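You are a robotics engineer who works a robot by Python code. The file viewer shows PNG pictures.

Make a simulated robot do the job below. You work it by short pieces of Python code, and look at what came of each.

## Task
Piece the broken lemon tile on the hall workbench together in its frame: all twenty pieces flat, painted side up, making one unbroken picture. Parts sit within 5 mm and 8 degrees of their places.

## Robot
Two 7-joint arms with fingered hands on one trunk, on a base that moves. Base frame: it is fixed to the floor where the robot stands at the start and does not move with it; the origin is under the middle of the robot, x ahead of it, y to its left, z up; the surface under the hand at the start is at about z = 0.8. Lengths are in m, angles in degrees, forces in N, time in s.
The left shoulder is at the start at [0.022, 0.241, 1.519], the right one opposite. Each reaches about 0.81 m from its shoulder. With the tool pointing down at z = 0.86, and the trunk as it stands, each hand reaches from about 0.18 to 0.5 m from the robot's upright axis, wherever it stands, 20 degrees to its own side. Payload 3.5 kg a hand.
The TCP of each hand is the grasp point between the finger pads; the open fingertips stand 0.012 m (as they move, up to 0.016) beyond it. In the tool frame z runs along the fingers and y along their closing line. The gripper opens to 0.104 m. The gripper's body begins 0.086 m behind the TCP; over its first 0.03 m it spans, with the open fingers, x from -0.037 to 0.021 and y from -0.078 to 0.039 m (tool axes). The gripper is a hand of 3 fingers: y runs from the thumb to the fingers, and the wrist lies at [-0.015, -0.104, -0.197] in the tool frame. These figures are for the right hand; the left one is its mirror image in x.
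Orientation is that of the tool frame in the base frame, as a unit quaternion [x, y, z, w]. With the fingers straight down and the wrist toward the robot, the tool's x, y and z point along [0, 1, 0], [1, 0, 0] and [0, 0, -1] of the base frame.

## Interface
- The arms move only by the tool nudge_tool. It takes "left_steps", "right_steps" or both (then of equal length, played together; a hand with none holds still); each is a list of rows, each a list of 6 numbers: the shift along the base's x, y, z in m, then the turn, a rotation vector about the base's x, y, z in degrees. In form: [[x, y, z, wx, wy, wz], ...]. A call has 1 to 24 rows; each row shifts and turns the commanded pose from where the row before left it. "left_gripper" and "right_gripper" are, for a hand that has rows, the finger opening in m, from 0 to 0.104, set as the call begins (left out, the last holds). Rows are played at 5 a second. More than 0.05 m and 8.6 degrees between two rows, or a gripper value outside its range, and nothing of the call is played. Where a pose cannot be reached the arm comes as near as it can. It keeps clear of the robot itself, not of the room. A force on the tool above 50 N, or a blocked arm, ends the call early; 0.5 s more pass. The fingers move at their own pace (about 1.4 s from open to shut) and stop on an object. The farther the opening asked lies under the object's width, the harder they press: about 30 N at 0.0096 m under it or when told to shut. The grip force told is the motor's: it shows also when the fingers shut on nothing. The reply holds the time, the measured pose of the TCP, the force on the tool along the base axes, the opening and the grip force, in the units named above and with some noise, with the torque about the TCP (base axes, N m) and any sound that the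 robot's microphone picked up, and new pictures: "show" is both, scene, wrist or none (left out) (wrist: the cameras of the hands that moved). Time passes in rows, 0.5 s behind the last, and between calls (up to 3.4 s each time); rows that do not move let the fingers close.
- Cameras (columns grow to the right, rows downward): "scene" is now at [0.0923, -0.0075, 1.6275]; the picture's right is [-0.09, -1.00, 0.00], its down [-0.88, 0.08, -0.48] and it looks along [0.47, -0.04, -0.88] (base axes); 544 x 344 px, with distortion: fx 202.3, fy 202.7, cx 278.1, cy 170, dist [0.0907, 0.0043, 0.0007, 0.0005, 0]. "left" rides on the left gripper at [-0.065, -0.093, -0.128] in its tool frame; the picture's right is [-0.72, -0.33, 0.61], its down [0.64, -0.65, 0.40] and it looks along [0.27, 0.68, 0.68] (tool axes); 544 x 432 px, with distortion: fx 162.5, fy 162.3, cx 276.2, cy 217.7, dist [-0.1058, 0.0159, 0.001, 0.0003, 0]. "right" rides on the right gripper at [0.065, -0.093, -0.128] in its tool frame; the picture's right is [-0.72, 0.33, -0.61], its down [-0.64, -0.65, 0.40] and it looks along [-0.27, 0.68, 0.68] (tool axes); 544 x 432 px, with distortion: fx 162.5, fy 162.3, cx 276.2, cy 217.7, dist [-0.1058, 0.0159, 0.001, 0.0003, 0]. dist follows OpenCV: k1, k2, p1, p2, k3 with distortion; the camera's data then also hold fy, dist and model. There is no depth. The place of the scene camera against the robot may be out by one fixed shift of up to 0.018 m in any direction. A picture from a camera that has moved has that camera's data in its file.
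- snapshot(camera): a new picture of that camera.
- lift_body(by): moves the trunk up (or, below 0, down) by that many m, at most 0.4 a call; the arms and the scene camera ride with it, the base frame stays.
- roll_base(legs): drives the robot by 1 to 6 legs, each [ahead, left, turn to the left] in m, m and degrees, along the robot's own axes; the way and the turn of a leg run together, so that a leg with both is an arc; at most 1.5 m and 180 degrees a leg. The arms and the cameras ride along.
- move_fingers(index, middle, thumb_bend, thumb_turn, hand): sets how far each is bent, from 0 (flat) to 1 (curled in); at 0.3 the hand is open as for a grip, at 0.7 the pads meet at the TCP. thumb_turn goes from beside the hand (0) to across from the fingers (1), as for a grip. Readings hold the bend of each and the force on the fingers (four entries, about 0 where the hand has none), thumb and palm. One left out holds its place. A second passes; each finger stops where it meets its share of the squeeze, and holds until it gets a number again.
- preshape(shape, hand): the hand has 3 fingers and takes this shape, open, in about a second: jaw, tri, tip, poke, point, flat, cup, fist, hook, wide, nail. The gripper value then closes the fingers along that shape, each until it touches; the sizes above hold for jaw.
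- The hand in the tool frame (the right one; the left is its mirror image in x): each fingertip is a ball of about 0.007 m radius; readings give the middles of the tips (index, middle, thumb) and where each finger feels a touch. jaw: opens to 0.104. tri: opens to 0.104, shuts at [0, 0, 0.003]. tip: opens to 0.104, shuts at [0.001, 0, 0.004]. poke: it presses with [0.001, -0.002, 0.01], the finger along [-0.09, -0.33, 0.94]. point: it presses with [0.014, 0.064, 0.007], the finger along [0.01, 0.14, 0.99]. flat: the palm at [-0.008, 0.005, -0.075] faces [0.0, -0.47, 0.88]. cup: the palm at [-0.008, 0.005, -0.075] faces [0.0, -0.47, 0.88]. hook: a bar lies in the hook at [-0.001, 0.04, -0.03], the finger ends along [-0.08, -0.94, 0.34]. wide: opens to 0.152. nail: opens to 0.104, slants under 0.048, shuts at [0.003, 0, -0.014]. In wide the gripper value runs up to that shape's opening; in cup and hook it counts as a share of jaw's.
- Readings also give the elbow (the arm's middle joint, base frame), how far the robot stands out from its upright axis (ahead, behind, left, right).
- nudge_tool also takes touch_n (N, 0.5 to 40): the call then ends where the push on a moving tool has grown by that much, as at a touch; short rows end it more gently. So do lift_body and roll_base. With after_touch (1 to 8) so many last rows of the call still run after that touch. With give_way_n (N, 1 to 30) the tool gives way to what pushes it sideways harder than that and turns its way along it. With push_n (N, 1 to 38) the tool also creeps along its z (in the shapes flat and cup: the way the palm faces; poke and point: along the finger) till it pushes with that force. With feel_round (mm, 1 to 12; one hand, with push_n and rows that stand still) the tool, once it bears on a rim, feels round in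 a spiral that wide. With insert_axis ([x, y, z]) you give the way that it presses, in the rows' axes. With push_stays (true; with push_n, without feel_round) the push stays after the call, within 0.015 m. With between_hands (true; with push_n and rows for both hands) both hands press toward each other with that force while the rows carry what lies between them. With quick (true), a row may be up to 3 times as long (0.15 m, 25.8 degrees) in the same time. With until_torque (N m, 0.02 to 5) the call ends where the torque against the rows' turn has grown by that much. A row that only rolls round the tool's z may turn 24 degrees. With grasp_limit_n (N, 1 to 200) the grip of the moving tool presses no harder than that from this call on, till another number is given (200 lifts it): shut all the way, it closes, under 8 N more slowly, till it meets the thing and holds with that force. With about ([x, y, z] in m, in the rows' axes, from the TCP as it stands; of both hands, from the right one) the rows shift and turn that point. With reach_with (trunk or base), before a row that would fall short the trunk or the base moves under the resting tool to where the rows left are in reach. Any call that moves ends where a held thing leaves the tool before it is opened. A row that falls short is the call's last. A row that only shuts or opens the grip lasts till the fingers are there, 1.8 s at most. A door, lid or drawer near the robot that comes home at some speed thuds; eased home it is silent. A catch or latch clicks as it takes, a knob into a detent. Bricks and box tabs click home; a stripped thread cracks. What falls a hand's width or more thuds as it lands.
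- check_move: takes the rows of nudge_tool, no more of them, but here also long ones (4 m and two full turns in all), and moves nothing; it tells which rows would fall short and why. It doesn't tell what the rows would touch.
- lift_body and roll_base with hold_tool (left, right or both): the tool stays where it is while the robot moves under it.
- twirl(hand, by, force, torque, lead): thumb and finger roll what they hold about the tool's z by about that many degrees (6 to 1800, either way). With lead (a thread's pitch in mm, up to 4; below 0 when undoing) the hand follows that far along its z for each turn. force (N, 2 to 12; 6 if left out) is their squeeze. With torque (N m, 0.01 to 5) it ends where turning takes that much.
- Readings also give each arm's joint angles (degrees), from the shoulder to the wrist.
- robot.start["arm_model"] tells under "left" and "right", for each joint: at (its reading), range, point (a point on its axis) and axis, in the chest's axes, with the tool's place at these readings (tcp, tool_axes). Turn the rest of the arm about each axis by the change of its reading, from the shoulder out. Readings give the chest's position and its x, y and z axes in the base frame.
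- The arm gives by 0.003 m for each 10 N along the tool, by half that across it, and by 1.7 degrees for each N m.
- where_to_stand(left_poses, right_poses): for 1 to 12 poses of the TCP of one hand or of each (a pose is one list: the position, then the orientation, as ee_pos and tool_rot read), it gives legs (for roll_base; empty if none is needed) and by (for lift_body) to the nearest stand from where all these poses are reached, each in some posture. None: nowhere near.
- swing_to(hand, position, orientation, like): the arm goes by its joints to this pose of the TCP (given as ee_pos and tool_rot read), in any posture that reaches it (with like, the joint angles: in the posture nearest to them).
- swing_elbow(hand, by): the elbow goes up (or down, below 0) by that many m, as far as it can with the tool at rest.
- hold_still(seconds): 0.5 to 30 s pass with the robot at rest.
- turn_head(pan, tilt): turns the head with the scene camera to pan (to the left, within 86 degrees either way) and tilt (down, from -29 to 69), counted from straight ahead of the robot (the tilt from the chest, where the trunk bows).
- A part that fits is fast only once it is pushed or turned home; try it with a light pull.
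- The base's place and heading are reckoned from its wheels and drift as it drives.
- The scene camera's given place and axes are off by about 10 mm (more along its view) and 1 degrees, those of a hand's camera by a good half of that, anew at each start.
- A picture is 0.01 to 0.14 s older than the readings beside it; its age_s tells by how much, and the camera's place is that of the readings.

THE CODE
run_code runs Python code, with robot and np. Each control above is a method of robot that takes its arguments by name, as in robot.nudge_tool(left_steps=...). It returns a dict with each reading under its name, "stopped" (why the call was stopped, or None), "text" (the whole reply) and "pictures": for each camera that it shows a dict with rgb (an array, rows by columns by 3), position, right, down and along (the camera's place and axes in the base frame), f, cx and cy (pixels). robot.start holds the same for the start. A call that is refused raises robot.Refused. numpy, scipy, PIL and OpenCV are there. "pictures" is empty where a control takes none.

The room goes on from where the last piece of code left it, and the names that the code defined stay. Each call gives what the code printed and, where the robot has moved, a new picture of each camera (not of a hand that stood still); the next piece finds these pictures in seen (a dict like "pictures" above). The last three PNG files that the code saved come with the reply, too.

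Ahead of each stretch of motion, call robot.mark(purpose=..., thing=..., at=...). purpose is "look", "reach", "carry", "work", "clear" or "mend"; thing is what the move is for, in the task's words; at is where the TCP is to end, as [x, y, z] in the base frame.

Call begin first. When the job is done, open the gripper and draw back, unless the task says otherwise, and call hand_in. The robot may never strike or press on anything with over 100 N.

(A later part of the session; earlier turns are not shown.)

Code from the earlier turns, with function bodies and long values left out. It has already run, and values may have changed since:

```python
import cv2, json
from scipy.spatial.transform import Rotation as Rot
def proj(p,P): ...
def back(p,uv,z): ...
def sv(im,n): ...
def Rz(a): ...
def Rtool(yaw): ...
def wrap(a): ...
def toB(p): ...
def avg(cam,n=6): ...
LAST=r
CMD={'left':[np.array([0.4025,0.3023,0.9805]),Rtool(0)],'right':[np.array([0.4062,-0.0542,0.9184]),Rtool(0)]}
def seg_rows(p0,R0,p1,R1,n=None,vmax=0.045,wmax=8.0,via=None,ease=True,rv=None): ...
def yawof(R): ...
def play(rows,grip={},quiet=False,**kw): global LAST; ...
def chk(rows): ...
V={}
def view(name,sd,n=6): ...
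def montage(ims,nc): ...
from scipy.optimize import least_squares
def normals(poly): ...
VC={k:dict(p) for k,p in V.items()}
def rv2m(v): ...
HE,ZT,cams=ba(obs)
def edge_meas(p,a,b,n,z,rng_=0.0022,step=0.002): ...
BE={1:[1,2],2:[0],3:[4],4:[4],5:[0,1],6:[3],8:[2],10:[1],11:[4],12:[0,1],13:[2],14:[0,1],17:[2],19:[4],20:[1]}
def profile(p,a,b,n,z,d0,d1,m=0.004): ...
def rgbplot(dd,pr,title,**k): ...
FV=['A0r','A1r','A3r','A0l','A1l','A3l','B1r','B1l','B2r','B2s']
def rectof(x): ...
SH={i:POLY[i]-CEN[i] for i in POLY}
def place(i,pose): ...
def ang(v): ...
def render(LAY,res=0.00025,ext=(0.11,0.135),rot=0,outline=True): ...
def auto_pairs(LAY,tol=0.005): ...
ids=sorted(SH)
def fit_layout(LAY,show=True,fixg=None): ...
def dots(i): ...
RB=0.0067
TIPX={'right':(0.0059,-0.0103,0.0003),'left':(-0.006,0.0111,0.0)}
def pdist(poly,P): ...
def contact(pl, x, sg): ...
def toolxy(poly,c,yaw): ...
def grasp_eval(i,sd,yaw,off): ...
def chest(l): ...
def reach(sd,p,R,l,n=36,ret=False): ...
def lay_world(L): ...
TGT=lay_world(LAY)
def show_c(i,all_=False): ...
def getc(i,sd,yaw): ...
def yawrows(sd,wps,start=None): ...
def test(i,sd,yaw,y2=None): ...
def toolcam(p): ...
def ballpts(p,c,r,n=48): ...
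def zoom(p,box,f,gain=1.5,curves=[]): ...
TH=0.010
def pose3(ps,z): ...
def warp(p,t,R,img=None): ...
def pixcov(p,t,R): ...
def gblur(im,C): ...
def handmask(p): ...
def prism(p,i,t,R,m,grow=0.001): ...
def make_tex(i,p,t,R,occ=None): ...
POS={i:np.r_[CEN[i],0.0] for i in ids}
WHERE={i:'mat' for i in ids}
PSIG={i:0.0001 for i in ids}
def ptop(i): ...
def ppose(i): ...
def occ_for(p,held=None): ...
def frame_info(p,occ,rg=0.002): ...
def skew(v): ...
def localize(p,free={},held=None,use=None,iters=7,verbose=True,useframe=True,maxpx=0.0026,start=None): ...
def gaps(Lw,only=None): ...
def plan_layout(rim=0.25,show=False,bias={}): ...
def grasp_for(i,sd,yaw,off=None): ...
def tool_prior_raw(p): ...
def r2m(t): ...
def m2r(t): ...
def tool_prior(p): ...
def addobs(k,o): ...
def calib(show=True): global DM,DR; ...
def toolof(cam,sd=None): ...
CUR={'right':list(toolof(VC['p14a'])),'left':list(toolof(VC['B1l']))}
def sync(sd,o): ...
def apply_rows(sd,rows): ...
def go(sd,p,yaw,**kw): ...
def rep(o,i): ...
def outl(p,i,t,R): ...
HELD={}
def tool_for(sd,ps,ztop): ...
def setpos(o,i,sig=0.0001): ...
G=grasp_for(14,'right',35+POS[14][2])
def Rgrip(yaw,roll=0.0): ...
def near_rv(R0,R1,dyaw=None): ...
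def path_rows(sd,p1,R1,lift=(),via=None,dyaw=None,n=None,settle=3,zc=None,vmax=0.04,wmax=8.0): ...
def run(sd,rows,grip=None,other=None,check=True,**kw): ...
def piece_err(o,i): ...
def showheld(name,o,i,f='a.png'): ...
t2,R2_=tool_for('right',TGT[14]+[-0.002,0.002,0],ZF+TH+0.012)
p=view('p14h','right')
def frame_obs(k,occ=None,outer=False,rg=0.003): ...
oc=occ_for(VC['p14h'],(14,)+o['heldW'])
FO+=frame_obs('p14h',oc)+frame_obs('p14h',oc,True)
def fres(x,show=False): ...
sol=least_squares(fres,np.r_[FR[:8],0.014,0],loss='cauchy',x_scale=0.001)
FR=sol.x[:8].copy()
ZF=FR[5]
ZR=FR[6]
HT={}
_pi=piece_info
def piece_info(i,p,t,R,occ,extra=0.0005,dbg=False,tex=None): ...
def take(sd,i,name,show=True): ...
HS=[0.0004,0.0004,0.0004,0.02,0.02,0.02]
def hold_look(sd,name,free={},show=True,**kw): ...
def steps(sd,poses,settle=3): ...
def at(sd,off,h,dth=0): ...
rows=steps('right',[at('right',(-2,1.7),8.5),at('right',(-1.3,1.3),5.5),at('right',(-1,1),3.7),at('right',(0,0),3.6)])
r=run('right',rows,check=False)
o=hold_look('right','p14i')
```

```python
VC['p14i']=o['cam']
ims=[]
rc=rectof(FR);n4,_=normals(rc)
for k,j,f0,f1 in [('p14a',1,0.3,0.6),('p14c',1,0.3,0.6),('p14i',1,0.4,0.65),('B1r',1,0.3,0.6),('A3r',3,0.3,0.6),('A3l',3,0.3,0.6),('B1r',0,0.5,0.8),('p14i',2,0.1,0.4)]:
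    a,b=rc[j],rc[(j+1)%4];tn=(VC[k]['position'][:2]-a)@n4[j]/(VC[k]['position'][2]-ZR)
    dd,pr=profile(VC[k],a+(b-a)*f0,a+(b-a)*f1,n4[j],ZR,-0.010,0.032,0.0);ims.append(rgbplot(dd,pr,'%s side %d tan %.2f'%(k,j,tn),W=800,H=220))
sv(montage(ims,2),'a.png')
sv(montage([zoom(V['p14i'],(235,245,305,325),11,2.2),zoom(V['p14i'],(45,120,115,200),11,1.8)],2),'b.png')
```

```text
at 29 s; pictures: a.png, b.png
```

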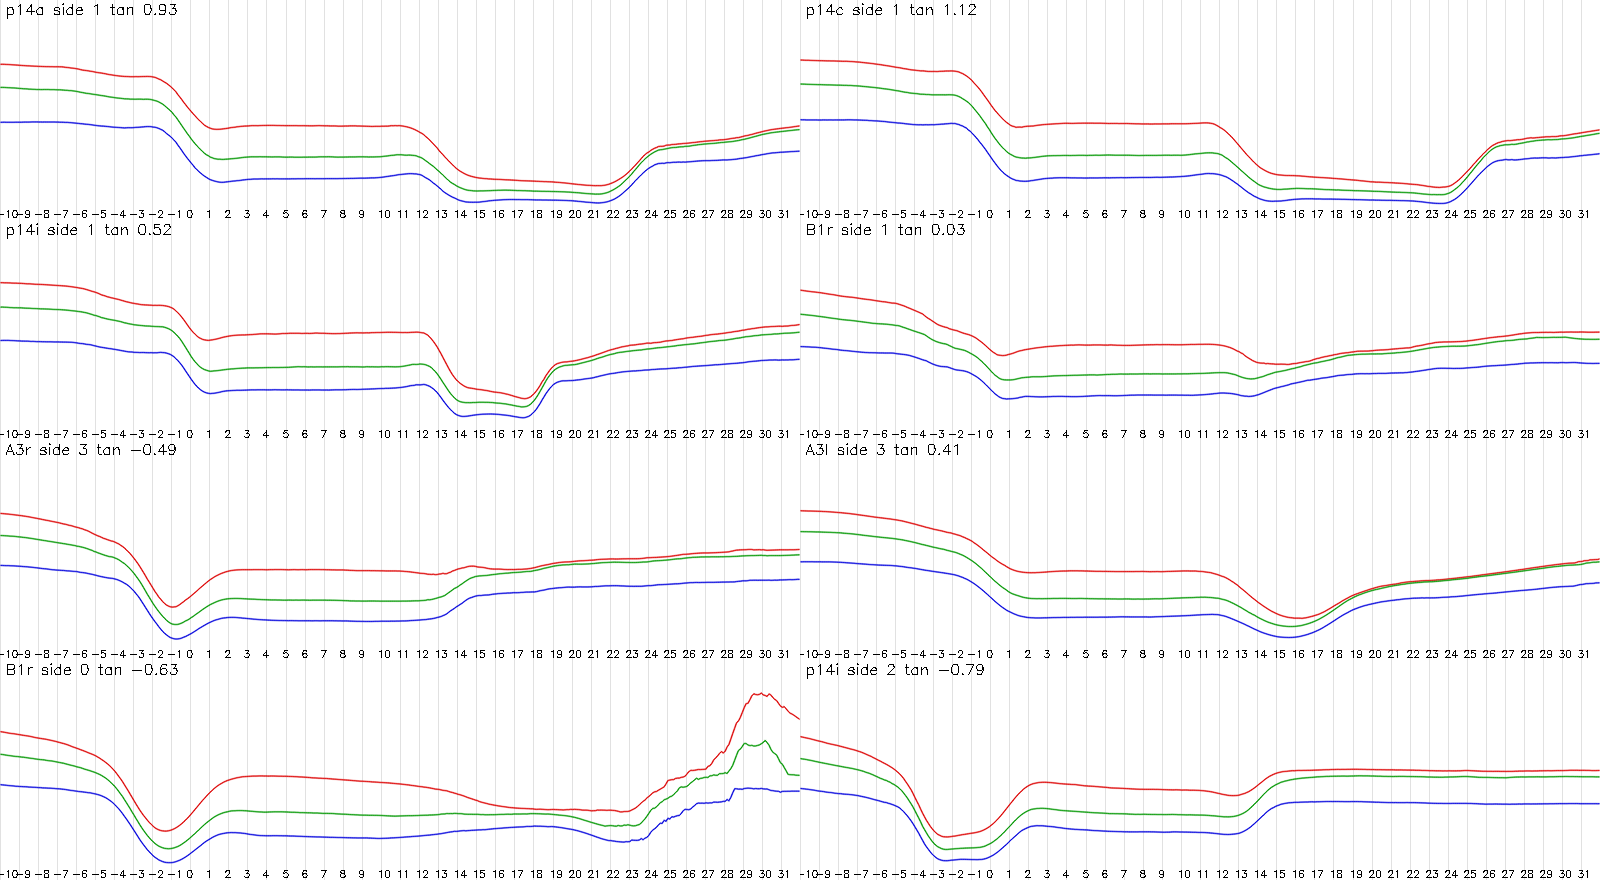

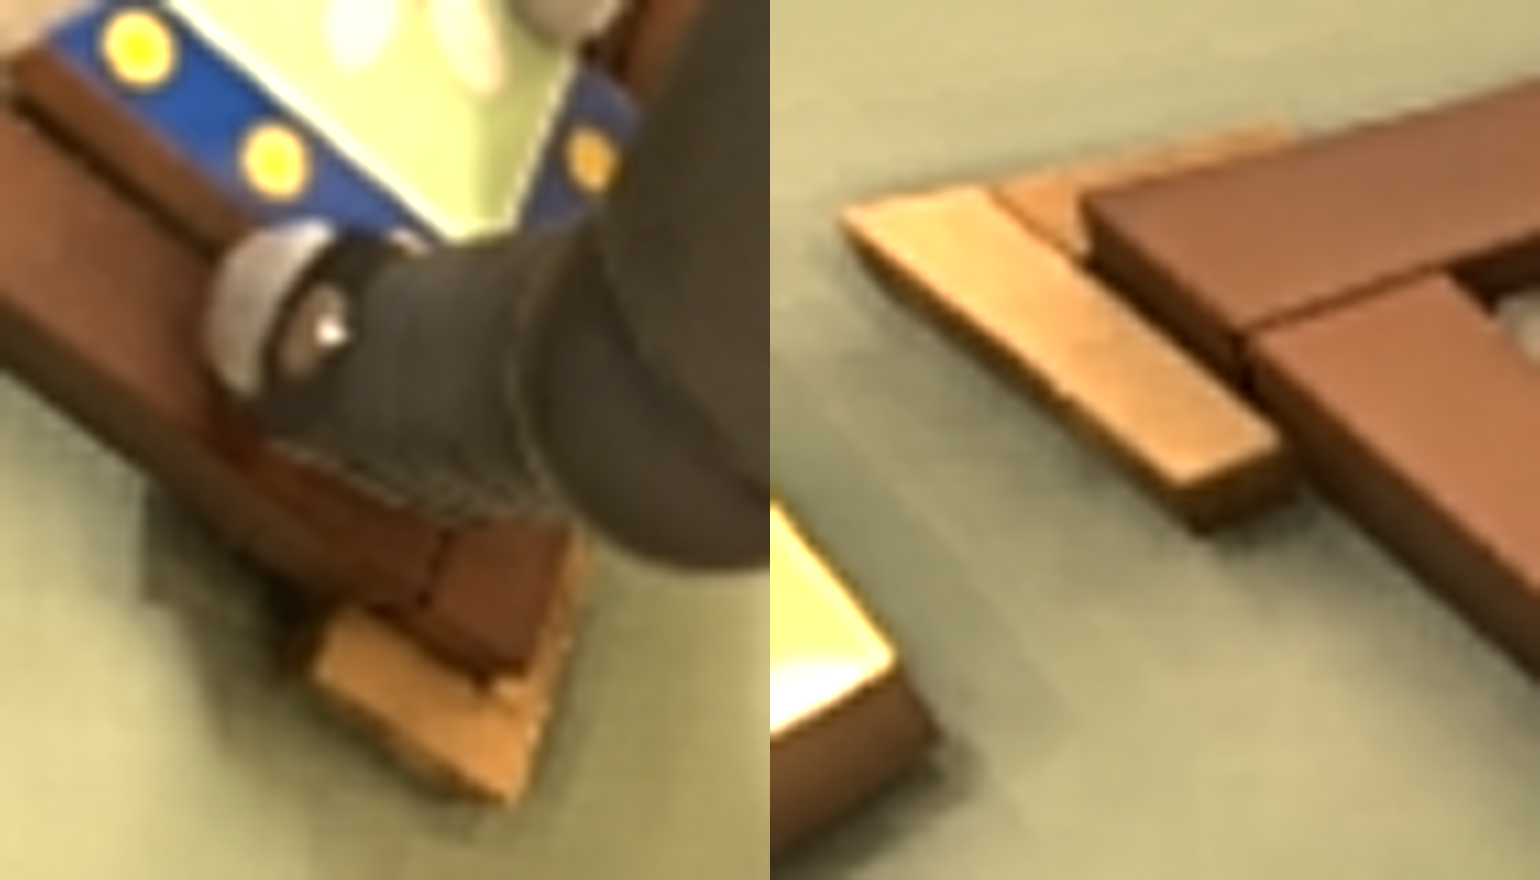

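```python
r=run('right',[[0,0,0.0013,0,0,0]]+[[0]*6]*2,check=False);print(r.get('right_touch'))
o=hold_look('right','p14j',show=False);print(o['tool'][0])
```

```text
right t 29.8 stop None pos [ 0.5107 -0.112   0.8392] err mm [-0.8 -1.2  1.7] rot err [-0.54  0.21 -0.02] yaw 92.1 
   F [-1.4, -0.6, 0.3] w 0.0309 g 10.4 q [48.4, 19.5, -37.0, 72.4, 71.3, -82.4, -65.3] elb [ 0.269 -0.328  1.017] 
   tips [[0.006, 0.0224, 0.0045], [-0.0102, 0.0236, 0.0042], [0.0001, -0.024, 0.0028]] ff [6.3, 3.5, 0.0, 0.1, 10.5, 0.1] chest [ 0.0406 -0.0005  1.2191]
[[0.0061, 0.0186, 0.0032], [-0.011, 0.0177, 0.0043], [-0.0006, -0.0197, 0.0035]]
cam shift [-0.4  -0.01 -0.69] [-0.03  0.02 -0.  ] sig [0.24 0.23 0.17] step 0.002 frame ([2, 17, 29, 0], np.float64(0.19))
  12[-0.0,-0.1,0.1d r0.10 f0.9] 16[0.0,0.0,-0.0d r0.11 f0.9]
  held moved (world axes) [ 0.08 -0.2   0.03] [ 0.4  -0.68  0.49] rel 0.09 frac 0.41 sig [0.15 0.22 0.3  0.52 0.46 0.25]
piece 14 vs target: xy mm [0.14 0.74] bottom over floor 4.84 rot [-0.3  -0.76 -0.16]
[ 0.5072 -0.1097  0.8371]
at 30 s; pictures: scene
```

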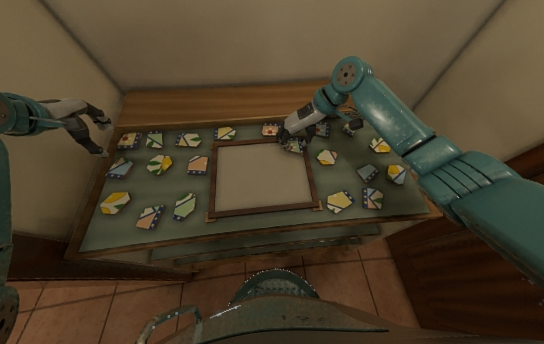

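```python
print([k for k in r if 'mean' in k], [l for l in r['text'].split('\n') if 'mean' in l])
def released(sd,o):
    i=HELD[sd][0];t,R=o['heldW'];POS[i]=np.r_[t[:2],ang(R[:2,0])];WHERE[i]='frame';PSIG[i]=0.0005;HELD.pop(sd)
robot.mark(purpose='clear',thing='green corner piece of the lemon tile',at=toB(m2r(CUR['right'][0]+[0,0,0.03])).tolist())
released('right',o)
r=run('right',[[0]*6]*3+[[0,0,0.004,0,0,0],[0,0,0.012,0,0,0],[0,0,0.014,0,0,0]],grip=G['w']+0.007,check=False)
p=view('p14k','right');o=localize(p,free={14:[0.001,0.001,0.002,0.02,0.02,0.03]});rep(o,14)
o=localize(p,free={14:(0.001,2)});rep(o,14);print(TGT[14])
sv(zoom(p,(175,160,355,340),6,1.5,[outl(o['cam'],14,*o['P'][14])]),'a.png')
```

```text
['left_mean force', 'right_mean force'] ['left_mean force: [0.23, 0.04, -0.12]', 'right_mean force: [-1.42, 0.03, 0.66]']
right t 32.2 stop None pos [ 0.5115 -0.1108  0.8685] err mm [-0.  0.  1.] rot err [-0.43  0.08 -0.03] yaw 92.1 
   F [0.1, -0.1, -0.8] w 0.0424 g 0.0 q [50.0, 20.3, -36.2, 76.2, 72.1, -85.2, -61.6] elb [ 0.277 -0.33   1.022] 
   tips [[0.0063, 0.0279, 0.0041], [-0.0106, 0.0285, 0.004], [-0.0001, -0.0298, 0.0019]] ff [0.0, 0.0, 0.0, 0.0, 0.0, 0.1] chest [ 0.0407 -0.0005  1.2191]
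cam shift [ 0.46  0.48 -0.59] [ 0.03 -0.05  0.04] sig [0.29 0.3  0.2 ] step 0.000 frame ([3, 16, 29, 0], np.float64(0.18))
  12[-0.0,-0.1,0.1d r0.11 f0.9] 14[-1.5,0.8,2.2d r0.09 f0.6] 16[0.0,0.0,-0.0d r0.11 f0.9]
14 [ 0.5073 -0.1106  0.8299] [-0.23  0.51 59.56] sig [0.24 0.36 0.65 0.44 0.37 0.16]
cam shift [ 0.31  0.31 -0.62] [ 0.09 -0.1   0.03] sig [0.27 0.27 0.2 ] step 0.001 frame ([3, 16, 29, 0], np.float64(0.21))
  12[-0.0,-0.1,0.1d r0.11 f0.9] 14[-1.4,0.9,2.2d r0.09 f0.6] 16[0.0,0.0,-0.1d r0.11 f0.9]
14 [ 0.5074 -0.1105  0.8299] [-0.    0.   59.51] sig [0.15 0.14 0.03 0.02 0.02 0.14]
[ 0.5087 -0.1122 57.4815]
at 32 s; pictures: scene, right, a.png
```

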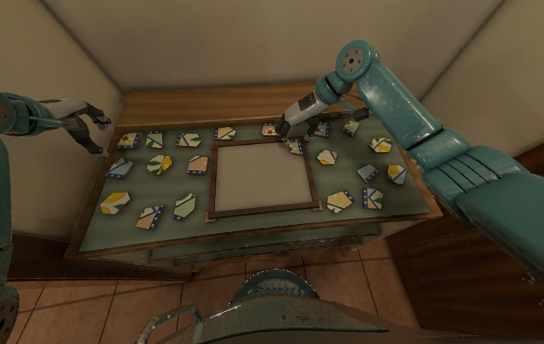

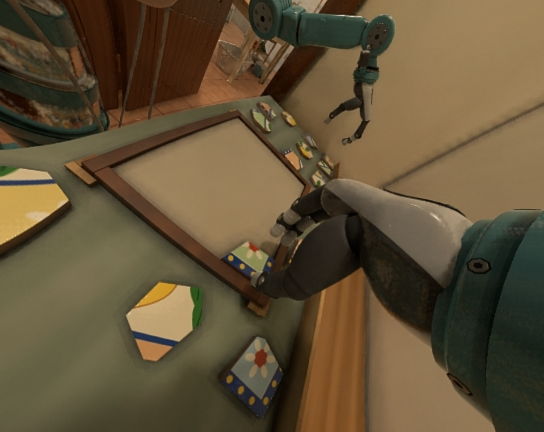

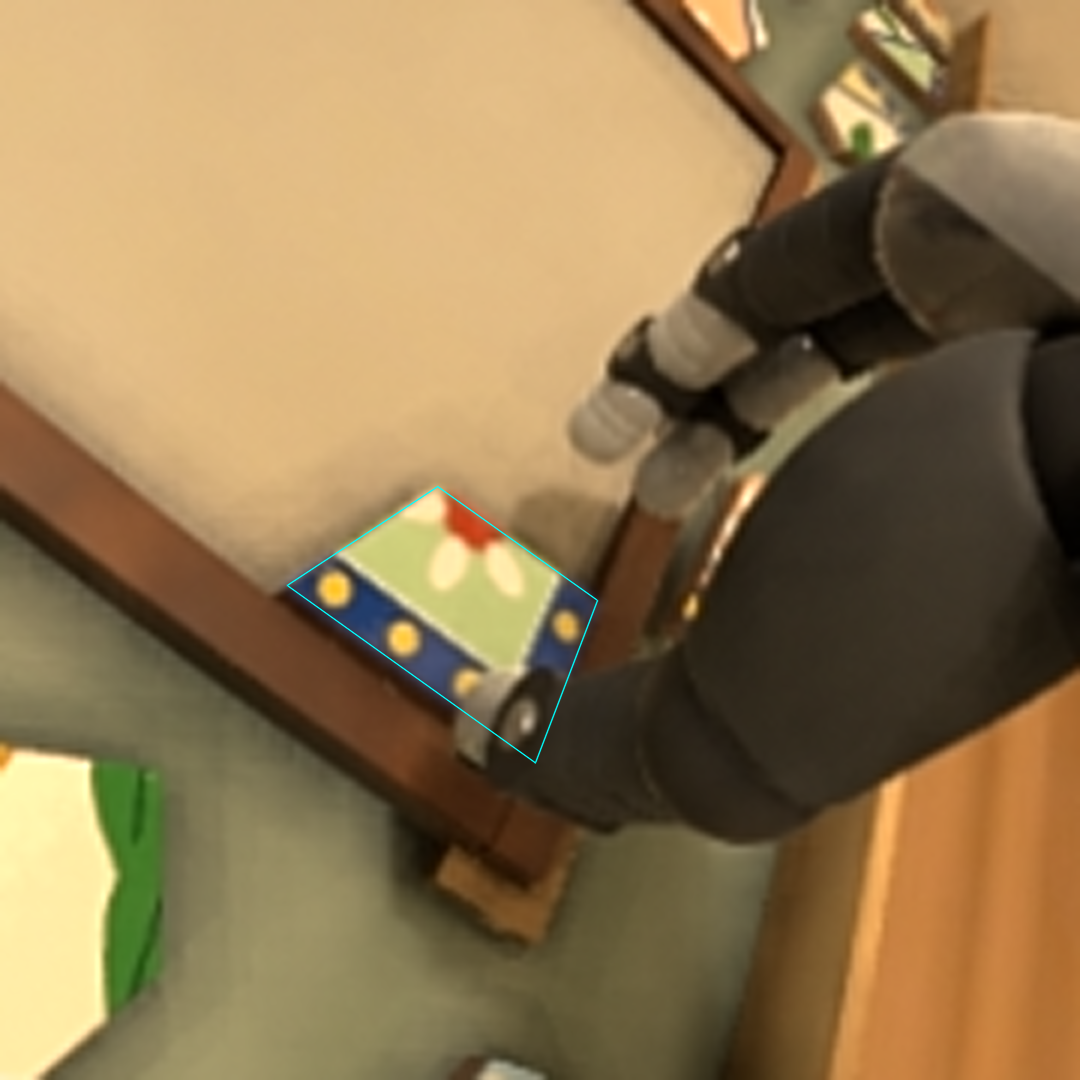

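```python
sync('right',o);setpos(o,14);addobs('p14k',o)
def sview(name,n=8):
    q=avg('scene',n);q['side']='scene';V[name]=q;return q
q=sview('s1');os_=localize(q,free={14:(0.002,2)},maxpx=0.004,use=[14,16,17,18,19,20,8,11,3,4,7,10,15,13]);rep(os_,14)
ta=o['P'][14][0];tb=os_['P'][14][0];ra=(ta-o['cam']['position']);rb=(tb-os_['cam']['position']);ra/=-ra[2];rb/=-rb[2]
d=np.linalg.lstsq((ra-rb)[:2,None],(tb-ta)[:2],rcond=None)[0][0];print('lower by',d*1e3,ta+ra*d,tb+rb*d)
sv(zoom(q,(265,120,325,170),16,2.0,[outl(os_['cam'],14,*os_['P'][14])]),'a.png')
```

```text
cam shift [-0.27  0.53 -0.1 ] [-0.03 -0.03 -0.01] sig [0.52 0.58 0.32] step 0.001 frame ([0, 14, 29, 23], np.float64(0.38))
  3[-0.0,0.0,-0.0d r0.17 f0.8] 4[-0.0,-0.0,-0.0d r0.23 f0.8] 7[-0.0,0.0,-0.0d r0.13 f0.8] 8[0.0,-0.0,-0.1d r0.13 f0.8] 10[0.0,-0.0,0.0d r0.18 f0.8] 11[0.0,0.0,-0.0d r0.14 f0.8] 13[-0.0,-0.0,-0.0d r0.17 f0.7] 14[-0.1,-0.0,0.2d r0.25 f0.7] 15[-0.0,-0.0,0.0d r0.19 f0.8] 16[0.0,-0.0,-0.0d r0.20 f0.8] 17[0.0,0.0,0.0d r0.21 f0.7] 18[0.0,-0.0,-0.0d r0.14 f0.8] 19[0.0,0.0,-0.1d r0.17 f0.8] 20[-0.0,0.0,-0.0d r0.10 f0.8]
14 [ 0.5073 -0.1105  0.8299] [ 0.    0.   59.73] sig [0.52 0.43 0.03 0.02 0.02 1.15]
lower by 0.04177421721148273 [ 0.5074 -0.1105  0.8299] [ 0.5073 -0.1105  0.8299]
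at 32 s; pictures: a.png
```

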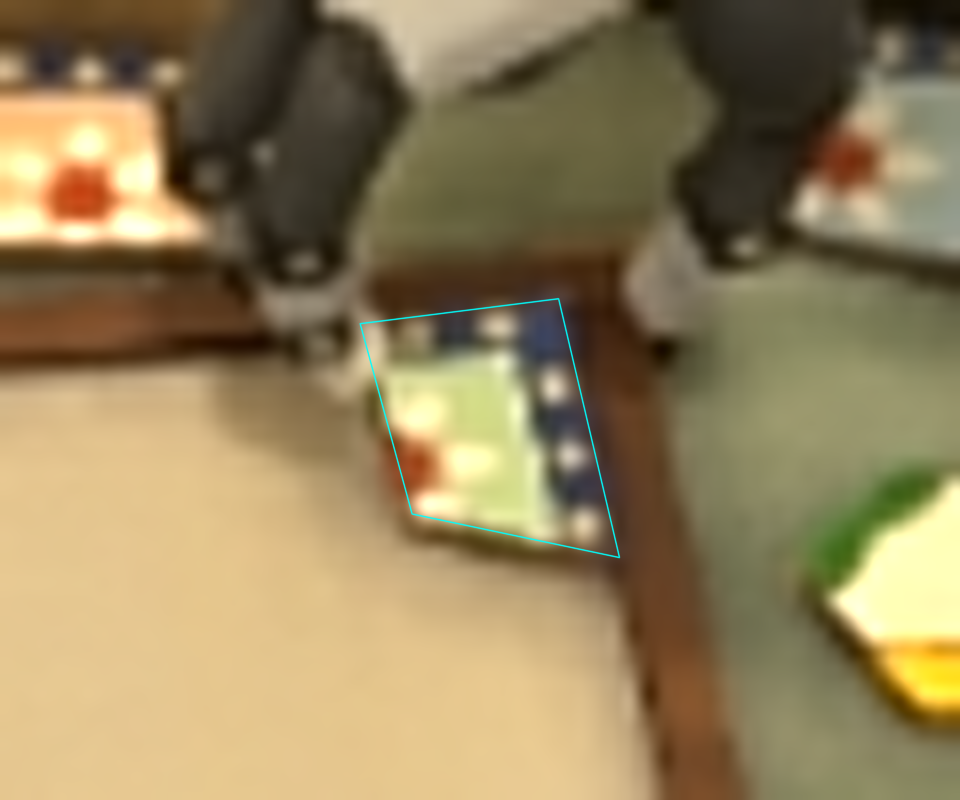

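```python
print(gaps({14:POS[14]}))
robot.mark(purpose='work',thing='green corner piece of the lemon tile',at=toB(m2r(np.r_[TGT[14][:2],0.84])).tolist())
Rn=Rgrip(yawof(CUR['right'][1]),-1.5)
r=run('right',np.concatenate([go('right',np.r_[POS[14][:2]+[0,0.0005],0.8415],Rn,n=4),np.zeros((1,6))]),grip=0.010,check=False)
rows=[[0]*6]*3+[[0.0010,-0.0011,0,0,0,-0.8]]*3+[[0]*6]*2
r=play({'right':rows},push_n=3);print(r.get('right_touch'),r['right_mean force'],r['text'].split('\n')[-3:])
p=view('p14l','right');p['cmd']=None;o=localize(p,free={14:(0.002,2)});print(o['tool'][0])
```

```text
{(14, 'F'): array([2.8144, 1.2051]), (14, 'R'): array([2.7847, 1.1876])}
right t 33.5 stop None pos [ 0.51   -0.1126  0.8439] err mm [-1.5 -1.4  1.4] rot err [-0.48 -0.02 -0.26] yaw 91.9 
   F [-0.5, 0.4, -0.6] w 0.0106 g 0.1 q [48.6, 19.7, -36.4, 72.7, 72.1, -83.1, -65.1] elb [ 0.272 -0.326  1.014] 
   tips [[0.0062, 0.0116, 0.0031], [-0.0109, 0.0112, 0.0038], [-0.0002, -0.013, 0.003]] ff [0.0, 0.0, 0.0, 0.1, 0.0, 0.0] chest [ 0.0407 -0.0005  1.2191]
right t 35.3 stop None pos [ 0.5122 -0.1153  0.8407] err mm [-2.2 -0.7 -1.8] rot err [-0.25  0.01 -0.16] yaw 89.6 
   F [-0.8, -0.6, 2.4] w 0.0107 g 0.1 q [48.0, 20.1, -35.8, 72.9, 71.6, -81.9, -63.8] elb [ 0.27  -0.33   1.012] 
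   tips [[0.0062, 0.0116, 0.0031], [-0.0109, 0.0112, 0.0038], [-0.0002, -0.013, 0.003]] ff [1.9, 0.3, 0.0, 0.0, 0.1, 0.0] chest [ 0.0406 -0.0005  1.2191]
[[0.0107, 0.0124, 0.0123], [-0.0078, 0.0105, 0.0127], None] [-0.4, 0.11, 0.89] ['chest position: [0.1383, -0.1097, 1.2191]', 'chest axes: [[0.9778, 0.1738, -0.1174], [-0.1751, 0.9846, 0.0], [0.1155, 0.0206, 0.9931]]', 'head pan, tilt: [-5.3, 61.6]']
cam shift [-1.37  0.34 -1.  ] [ 0.09 -0.02  0.03] sig [0.24 0.21 0.18] step 0.003 frame ([7, 16, 29, 0], np.float64(0.19))
  12[-0.1,-0.1,0.1d r0.09 f0.9] 14[0.2,-0.2,0.1d r0.12 f0.3] 16[0.1,0.0,-0.1d r0.11 f0.9]
[ 0.51  -0.114  0.84 ]
at 35 s; pictures: scene, right
```

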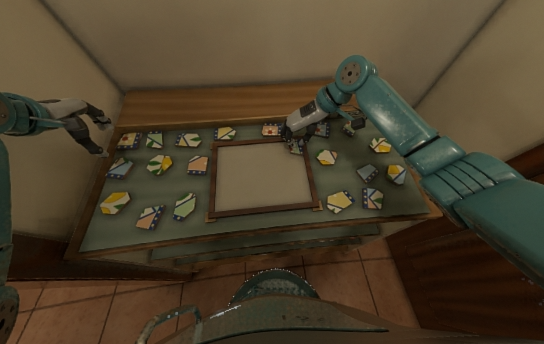

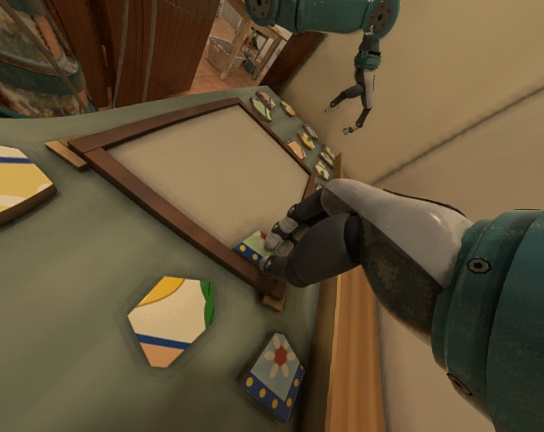

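```python
rows=[[0.0011,-0.0011,0,0,0,-0.5]]*3+[[0]*6]*2
r=play({'right':rows},push_n=3);print(r.get('right_touch'),r['right_mean force'])
p=view('p14m','right');p['cmd']=None;o=localize(p,free={14:(0.002,2)});print(o['tool'][0]);sync('right',o);CMD['right'][0]=m2r(CUR['right'][0])
t,R=o['P'][14];print(gaps({14:np.r_[t[:2],ang(R[:2,0])]}))
```

```text
right t 36.6 stop None pos [ 0.5159 -0.1167  0.8419] err mm [-1.8  1.1 -0.6] rot err [-0.23  0.26  0.19] yaw 88.4 
   F [-0.5, 0.2, 1.5] w 0.0106 g 0.1 q [47.9, 20.2, -35.4, 72.6, 71.5, -81.4, -63.2] elb [ 0.271 -0.328  1.014] 
   tips [[0.0062, 0.0116, 0.0031], [-0.0109, 0.0112, 0.0038], [-0.0002, -0.013, 0.003]] ff [1.7, 0.2, 0.0, 0.0, 0.1, 0.1] chest [ 0.0408 -0.0004  1.219 ]
[[0.0099, 0.0132, 0.0122], None, None] [-0.71, 0.78, 2.39]
cam shift [0.33 0.83 0.33] [ 0.22 -0.06  0.04] sig [0.24 0.2  0.18] step 0.001 frame ([11, 16, 29, 0], np.float64(0.24))
  12[-0.1,-0.1,0.1d r0.10 f0.9] 14[0.3,-0.3,0.2d r0.11 f0.3] 16[0.0,0.0,-0.1d r0.12 f0.9]
[ 0.513  -0.1168  0.8401]
{(14, 'F'): array([2.5533, 0.835 ]), (14, 'R'): array([2.5132, 0.7474])}
at 37 s; pictures: scene, right
```

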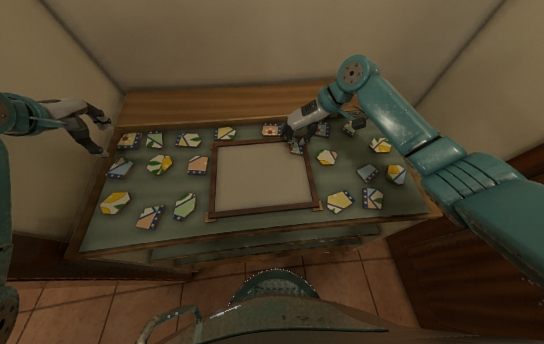

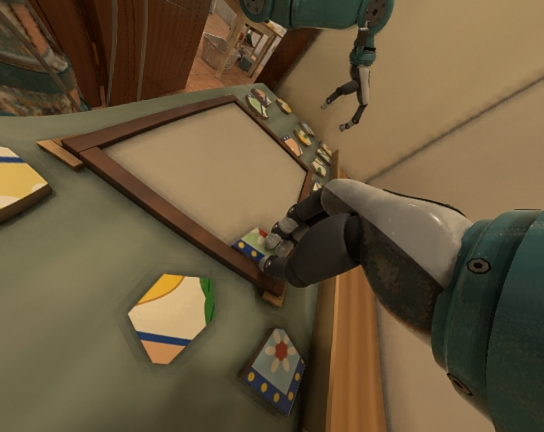

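```python
setpos(o,14)
yw=90.4;wo=0.075;yf=wo/2+RB
c=np.array([0.5045,POS[14][1]]);pl=toolxy(place(14,POS[14]),c,yw)
cy=[contact(pl,x,1) for x in TIPX['right'][:2]];print(cy)
y0=max(a[0] for a in cy);R=Rtool(yw);t_c=np.r_[c+R[:2,1]*(y0-yf),0.8322];print(t_c)
start=t_c+[-0.002,0.003,0]
rows=np.concatenate([[[0,0,0.005,0,0,0]],seg_rows(CUR['right'][0]+[0,0,0.005],CUR['right'][1],start+[0,0,0.011],R,n=5),[[0,0,-0.006,0,0,0],[0,0,-0.005,0,0,0]],[[0.002,-0.003,0,0,0,0],[0.0016,-0.0012,0,0,0,0],[0.0016,-0.0012,0,0,0,0],[0.0006,-0.001,0,0,0,0]],np.zeros((3,6))])
robot.mark(purpose='mend',thing='green corner piece of the lemon tile',at=toB(m2r(t_c)).tolist())
r=run('right',rows,grip=wo,check=False);print(r.get('right_touch'),r['right_mean force'])
p=view('p14n','right');o=localize(p,free={14:(0.002,2)});print(o['tool'][0],CUR['right'][0])
t,R=o['P'][14];print(gaps({14:np.r_[t[:2],ang(R[:2,0])]}))
sv(zoom(p,(175,160,355,340),6,1.5,[outl(o['cam'],14,*o['P'][14])]),'a.png')
```

```text
[(np.float64(0.02506382597734611), np.float64(5.116544088394618)), (np.float64(0.02651435257087169), np.float64(5.116544088394618))]
[ 0.5046 -0.1285  0.8322]
right t 40.0 stop None pos [ 0.5137 -0.133   0.8337] err mm [ 1.1 -0.   1.4] rot err [-0.28 -0.07 -0.01] yaw 90.3 
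   F [-1.0, 2.4, -1.7] w 0.0772 g 0.0 q [47.6, 21.6, -36.1, 72.8, 71.1, -82.3, -65.4] elb [ 0.269 -0.338  1.013] 
   tips [[0.0062, 0.045, 0.0048], [-0.011, 0.0455, 0.0037], [0.0, -0.0455, 0.0023]] ff [1.0, 1.8, 0.0, 0.0, 0.0, 0.0] chest [ 0.0407 -0.0003  1.2191]
[[0.0049, 0.0391, 0.0041], [-0.0104, 0.0404, 0.0036], None] [-1.58, 1.54, 0.3]
cam shift [0.54 0.14 0.56] [-0.01 -0.02  0.06] sig [0.21 0.18 0.14] step 0.001 frame ([7, 16, 29, 0], np.float64(0.15))
  12[-0.0,-0.1,0.1d r0.08 f0.8] 14[0.4,-1.6,-1.7d r0.16 f0.7] 16[-0.0,-0.0,-0.0d r0.11 f0.9] 20[0.1,0.0,-0.1d r0.07 f0.3]
[ 0.5091 -0.132   0.8323] [ 0.5084 -0.1319  0.8322]
{(14, 'F'): array([1.5219, 0.9271]), (14, 'R'): array([0.1883, 0.1605])}
at 40 s; pictures: scene, right, a.png
```

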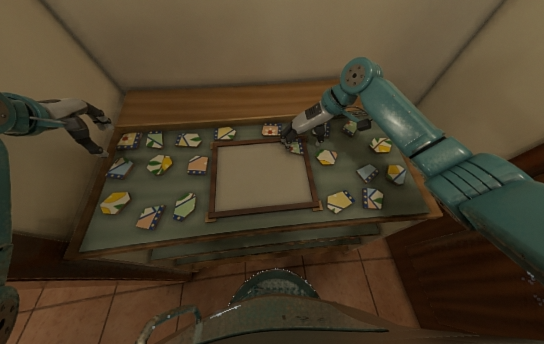

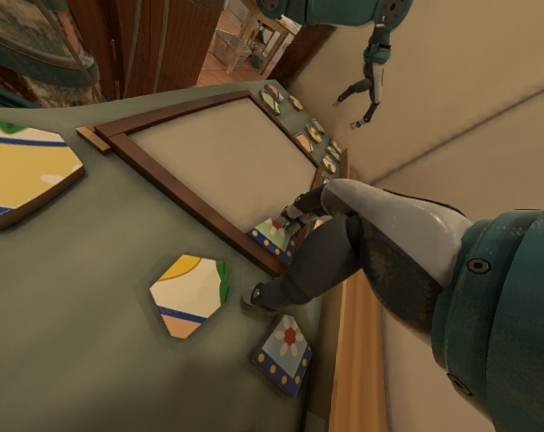

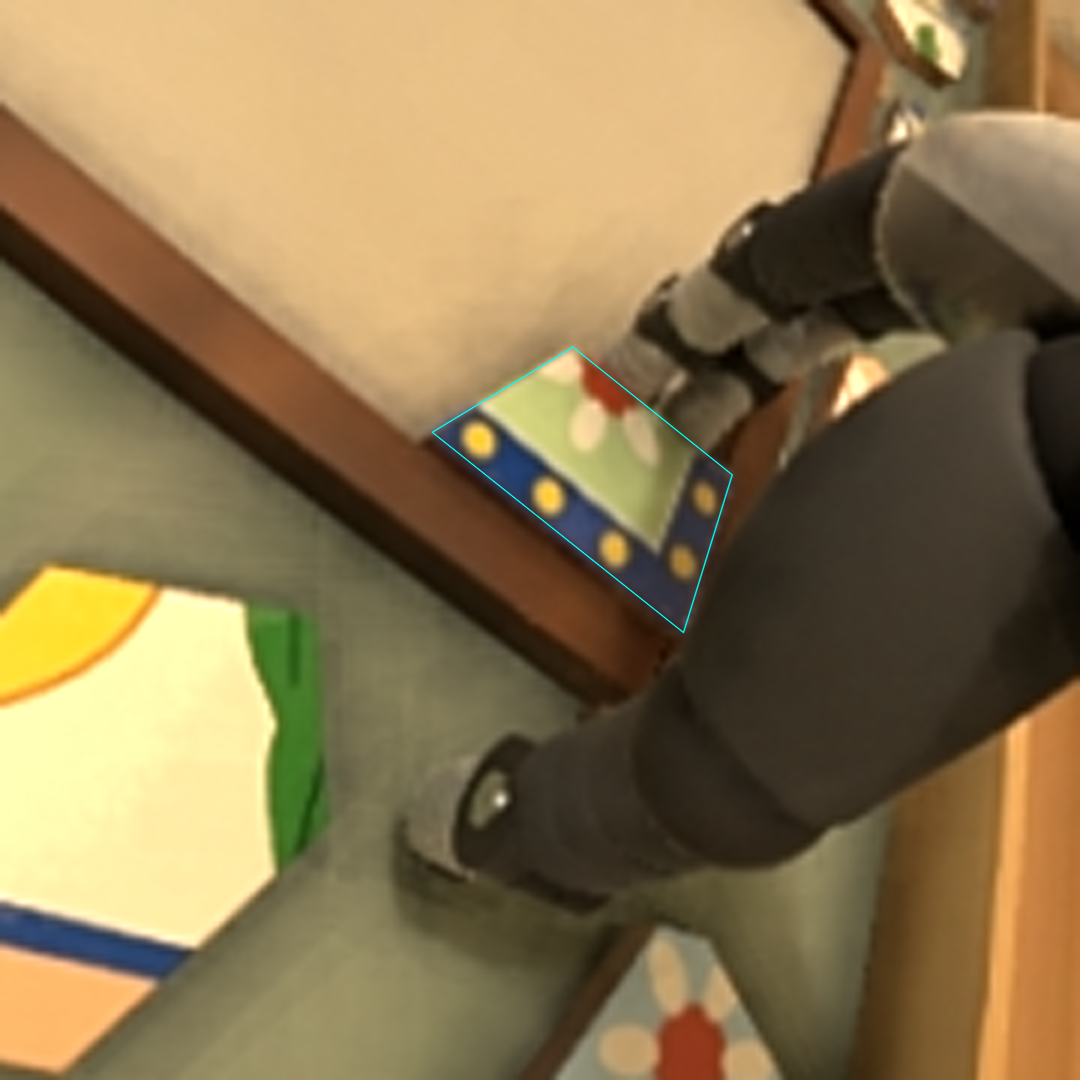

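```python
setpos(o,14,0.0002);sync('right',o);addobs('p14n',o);calib(False);sync('right',dict(tool=toolof(o['cam'])))
def fly(sd,p1,R1,zc,up=(0.004,0.010),down=(0.010,0.006,0.003),dyaw=None,settle=3,pre=(),vmax=0.045):
    """straight up, arc over, straight down"""
    save=[CUR[sd][0].copy(),CUR[sd][1].copy()];pre=np.array(pre,float).reshape(-1,6)
    CUR[sd][0]=CUR[sd][0]+pre[:,:3].sum(0)
    p0=CUR[sd][0]+[0,0,sum(up)];pe=np.array(p1)+[0,0,sum(down)]
    zv=zc+(zc-(p0[2]+pe[2])/2)/3
    rows=path_rows(sd,pe,R1,lift=up,via=[np.r_[p0[:2],zv],np.r_[pe[:2],zv]],dyaw=dyaw,settle=0,vmax=vmax,wmax=8.4)
    CUR[sd]=save
    return np.concatenate([pre,rows,np.array([[0,0,-d,0,0,0] for d in down]).reshape(-1,6),np.zeros((settle,6))])
def sweep(sd,rows,w=None,skip=()):
    """least clearances along the rows: tips and held piece against lip, pieces, frame; hand against wall"""
    p,R=CUR[sd][0].copy(),CUR[sd][1].copy();w=LAST[sd+'_gripper_width'] if w is None else w
    tips=np.array([[TIPX[sd][k],(w/2+RB)*(1 if k<2 else -1),0.011] for k in range(3)]);best={}
    obst={'lip':(np.array([[0.615,0.42],[0.625,0.42],[0.625,-0.42],[0.615,-0.42]]),0.8415)}
    for i in ids:
        if WHERE[i]!='hand' and i not in skip: obst[i]=(place(i,POS[i]),ptop(i))
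    for n,q in enumerate(rows):
        for f in (0.5,0.5):
            p=p+q[:3]*f;R=Rot.from_rotvec(q[3:]*f,degrees=True).as_matrix()@R
            P=tips@R.T+p;rad=np.full(3,0.008)
            if sd in HELD:
                i,ht,hR=HELD[sd];pl=np.concatenate([SH[i],(SH[i]+np.roll(SH[i],1,0))/2]);Q=(np.c_[pl,np.full(len(pl),-TH)]@hR.T+ht)@R.T+p;P=np.concatenate([P,Q]);rad=np.r_[rad,np.zeros(len(Q))]
            for k,(pl,z) in obst.items():
                d=np.maximum(pdist(pl,P[:,:2])-rad,P[:,2]-z).min()
                if d<best.get(k,(1,))[0]: best[k]=(d,n)
            sg=1 if sd=='right' else -1
            B=np.array([[-0.015*sg,-0.104,-0.197],[0,w/2+0.02,-0.03],[0,-w/2-0.02,-0.03],[0.065*sg,-0.093,-0.128],[0,-0.02,-0.1]])@R.T+p
            d=(0.458-B[:,1]-[0.055,0.005,0.005,0.02,0.045]).min()
            if d<best.get('wall',(1,))[0]: best['wall']=(d,n)
    print('clear mm',{k:(round(float(v[0])*1e3,1),v[1]) for k,v in best.items() if v[0]<(0.008 if k!='wall' else 0.04)},'rows',len(rows))
    return best
NAME={1:'yellow corner piece',5:'orange corner piece',12:'blue corner piece',14:'green corner piece'}
def nm(i): return NAME.get(i,('border piece %d' if i in BE else 'middle piece %d')%i)+' of the lemon tile'
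ZG=0.8241;ROLL=-0.4;GG={}
def reach_piece(sd,i,yaw,off=None,dyaw=None,pre=(),zc=0.875,extra=0.013,other=None,dry=False,up=(0.005,0.012),purpose='reach',tilt=0):
    g=grasp_for(i,sd,yaw,off);g['R']=Rgrip(yaw,ROLL);GG[sd]=g;print({k:(np.round(v,4) if k in('tcp','w','dy','off') else v) for k,v in g.items() if k!='R'})
    tgt=np.r_[g['tcp'],ZG];rows=fly(sd,tgt+[0,0,0.0005],g['R'],zc,up=up,down=(0.011,0.007,0.003),dyaw=dyaw,pre=pre)
    sweep(sd,rows,g['w']+extra)
    if dry: print(chk({sd:[rows[k:k+2].sum(0) for k in range(0,len(rows),2)]}));return rows
    robot.mark(purpose=purpose,thing=nm(i),at=toB(m2r(tgt)).tolist())
    r=run(sd,rows,grip=g['w']+extra,other=other)
    k='g%d_%d'%(i,len(V));view(k,sd);o=localize(V[k],free={i:(0.0007,1)});sync(sd,o)
    if max(np.sqrt(np.diag(o['C'])[:3]))<0.0005: addobs(k,o)
    if i in o['P']: setpos(o,i)
    g2=grasp_for(i,sd,yaw,g['off']);g['tcp']=g2['tcp']
    print('tool error mm',np.round((o['tool'][0]-np.r_[g['tcp'],ZG])*1e3,2),np.round(Rot.from_matrix(o['tool'][1]@g['R'].T).as_rotvec(degrees=True),2),r.get(sd+'_touch'))
    return o
plan_layout()
o=reach_piece('right',13,46,pre=[[-0.001,0.003,0,0,0,0]])
```

```text
left [-1.3  4.   0.5] [ 0.2  -0.36 -0.02] sig [0.5 0.6 0.5]
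right [-1.   3.8 -0.3] [-0.33  0.04 -0.08] sig [0.3 0.3 0.4]
DM [-4.   1.4  0. ] [0.3 0.3 0.3] DR [ 0.08 -0.04 -0.  ]
planned gaps min 0.02 mean 0.75 max 2.05
{'i': 13, 'sd': 'right', 'yaw': 46, 'off': np.float64(-0.001), 'tcp': array([ 0.5668, -0.2924]), 'w': np.float64(0.0359), 'dy': np.float64(0.001), 'angs': [-4, -4, -6], 'worst': np.float64(6.313938759526742)}
clear mm {13: (4.7, 11), 14: (-9.0, 0)} rows 17
right t 43.5 stop None pos [ 0.5712 -0.2939  0.8258] err mm [ 0.7 -0.4  1.1] rot err [-0.25  0.29 -0.1 ] yaw 46.0 
   F [-0.1, 0.5, 1.0] w 0.0489 g 0.0 q [40.9, 32.9, -22.4, 70.5, 63.8, -67.0, -42.8] elb [ 0.232 -0.398  1.016] 
   tips [[0.0054, 0.0326, 0.0042], [-0.0111, 0.032, 0.0045], [0.0004, -0.0313, 0.0034]] ff [0.1, 0.1, 0.0, 0.0, 0.0, 0.0] chest [ 0.0408 -0.0005  1.2191]
cam shift [ 0.03  0.66 -0.89] [-0.14 -0.06 -0.15] sig [0.18 0.17 0.16] step 0.002 frame ([21, 10, 0, 0], np.float64(0.25))
  5[-0.0,0.0,0.0d r0.15 f0.8] 12[-0.1,0.1,0.1d r0.07 f0.8] 13[-0.2,-0.1,-0.1d r0.08 f0.6] 14[0.4,-0.4,-0.0d r0.13 f0.8] 15[-0.0,-0.2,-0.1d r0.11 f0.9] 16[0.2,0.0,-0.0d r0.10 f0.9]
tool error mm [ 0.68 -0.29 -0.62] [-0.06  0.02 -0.15] None
at 44 s; pictures: scene, right
```

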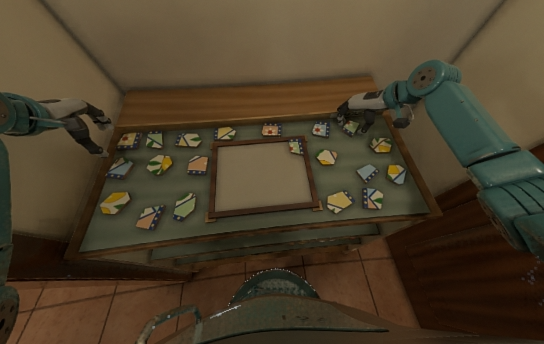

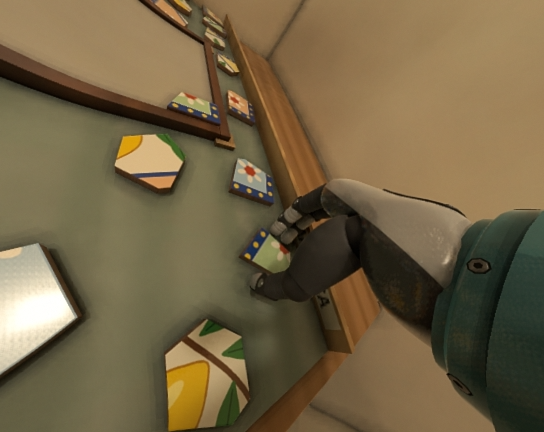

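```python
def grip(sd,F=3.0,n=5):
    g=GG[sd];i=g['i']
    d=np.r_[g['tcp'],ZG]-CUR[sd][0];d[:2]*=(np.linalg.norm(d[:2])>0.0008)
    rows=np.zeros((n,6));rows[0,:3]=d
    r=play({sd:rows},{sd:0.0},grasp_limit_n=F);print(r.get(sd+'_touch'))
    k='h%d_%d'%(i,len(V));view(k,sd);return take(sd,i,k)
o=grip('right')
```

```text
right t 45.5 stop None pos [ 0.5713 -0.2939  0.826 ] err mm [ 0.8 -0.5  0.7] rot err [-0.31  0.19 -0.1 ] yaw 46.0 
   F [0.9, -0.9, -0.2] w 0.0314 g 2.6 q [40.9, 33.0, -22.4, 70.5, 63.8, -67.0, -42.8] elb [ 0.232 -0.398  1.016] 
   tips [[0.0063, 0.0217, 0.0041], [-0.011, 0.0222, 0.003], [0.0, -0.0247, 0.003]] ff [2.4, 1.1, 0.1, 0.0, 3.5, 0.0] chest [ 0.0408 -0.0005  1.2191]
[[0.0061, 0.0173, 0.0042], [-0.0113, 0.0165, 0.004], [0.0012, -0.0186, 0.0028]]
cam shift [-0.02  0.65 -1.09] [-0.15 -0.09 -0.16] sig [0.19 0.18 0.17] step 0.010 frame ([21, 10, 0, 0], np.float64(0.22))
  5[-0.0,0.0,0.0d r0.15 f0.8] 12[-0.1,0.1,0.0d r0.07 f0.8] 13[-0.8,-1.0,0.6d r0.07 f0.4] 14[0.4,-0.4,-0.0d r0.13 f0.8] 15[-0.1,-0.2,-0.1d r0.11 f0.9] 16[0.1,0.0,-0.0d r0.10 f0.9]
in hand [-0.34 -2.07  2.26] tool [ 0.5673 -0.2929  0.8237]
at 46 s; pictures: scene, right, a.png
```

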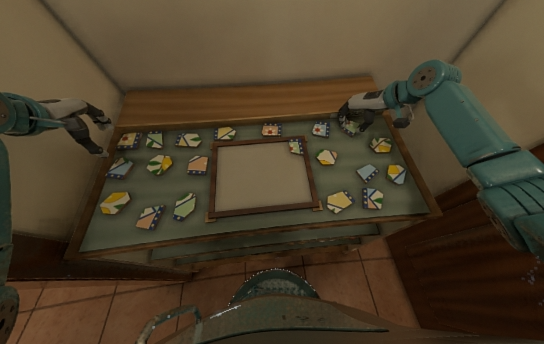

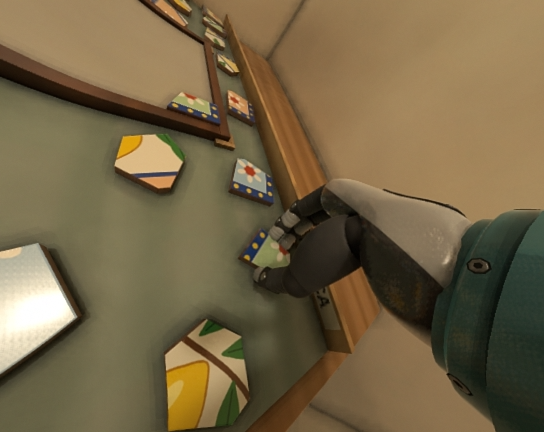

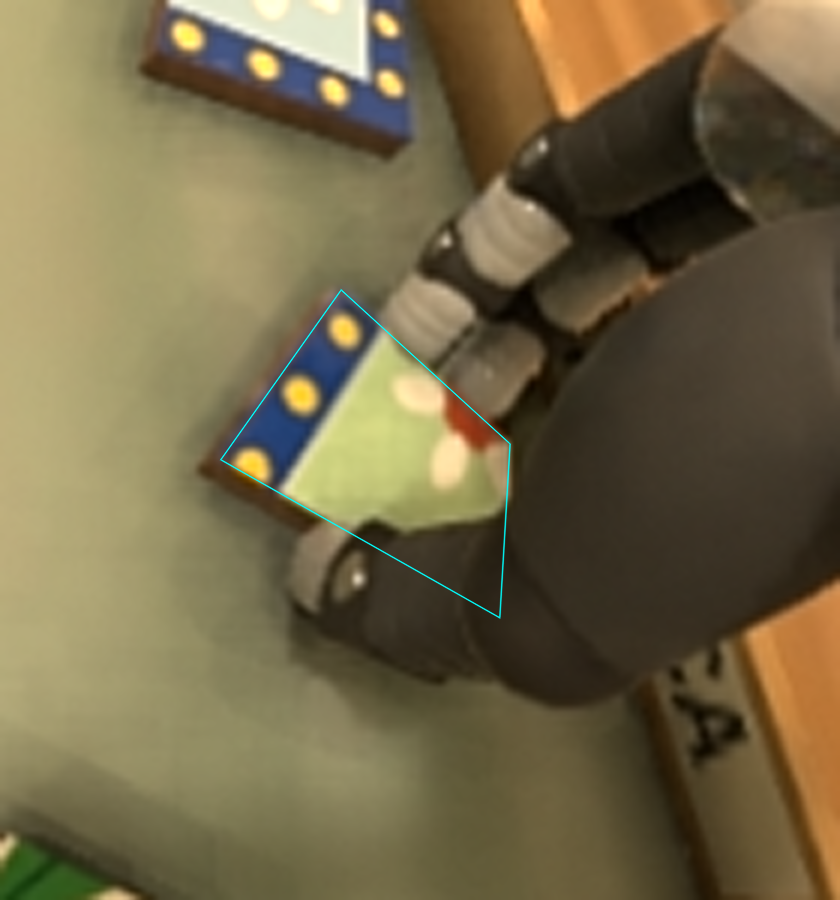

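```python
def carry(sd,dyaw=None,h=13.5,off=(0,0),zc=0.868,other=None,dry=False,free=None,up=(0.003,0.007,0.011)):
    i=HELD[sd][0];t2,R=at(sd,off,h)
    if dyaw is None: dyaw=wrap(yawof(R)-yawof(CUR[sd][1]))
    rows=fly(sd,t2,R,zc,up=up,down=(0.006,0.002),dyaw=dyaw)
    sweep(sd,rows)
    if dry: print(chk({sd:[rows[k:k+2].sum(0) for k in range(0,len(rows),2)]}));return rows
    robot.mark(purpose='carry',thing=nm(i),at=toB(m2r(t2-[0,0,0.006])).tolist())
    r=run(sd,rows,other=other);print(r.get(sd+'_touch'))
    if r['stopped']: return None
    k='c%d_%d'%(i,len(V));o=hold_look(sd,k,free=free or {j:(0.0005,1) for j in ids if WHERE[j]=='frame' and PSIG[j]>0.00025})
    if max(np.sqrt(np.diag(o['C'])[:3]))<0.0005: addobs(k,o)
    return o
PSIG[14]=0.0005
o=carry('right')
```

```text
clear mm {14: (3.5, 24)} rows 28
right t 53.3 stop None pos [ 0.5127 -0.0772  0.8482] err mm [-0.7 -1.   0.9] rot err [0.25 0.16 0.06] yaw -83.8 
   F [0.1, -0.1, -0.1] w 0.0321 g 3.0 q [77.5, -1.8, -94.9, 59.6, 55.3, -108.6, 146.8] elb [ 0.345 -0.203  1.115] 
   tips [[0.0063, 0.0217, 0.0041], [-0.011, 0.0222, 0.003], [0.0008, -0.0252, 0.0034]] ff [2.3, 1.1, 0.0, 0.0, 3.5, 0.0] chest [ 0.0407 -0.0005  1.2192]
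[[0.0059, 0.0174, 0.0041], [-0.0116, 0.0164, 0.0038], [0.0013, -0.0183, 0.0037]]
cam shift [ 1.23 -0.52 -0.06] [ 0.07 -0.04 -0.13] sig [0.31 0.26 0.37] step 0.047 frame ([3, 1, 18, 0], np.float64(0.11))
  5[-0.0,0.0,-0.0d r0.14 f0.8] 12[0.0,-0.0,0.0d r0.15 f0.8]
  held moved (world axes) [0.45 0.05 0.05] [ 0.23  1.4  -1.25] rel 0.10 frac 0.43 sig [0.11 0.24 0.3  0.38 0.46 0.21]
piece 13 vs target: xy mm [ 1.01 -0.51] bottom over floor 14.39 rot [ 0.3   1.27 -1.13]
at 53 s; pictures: scene, right, a.png
```

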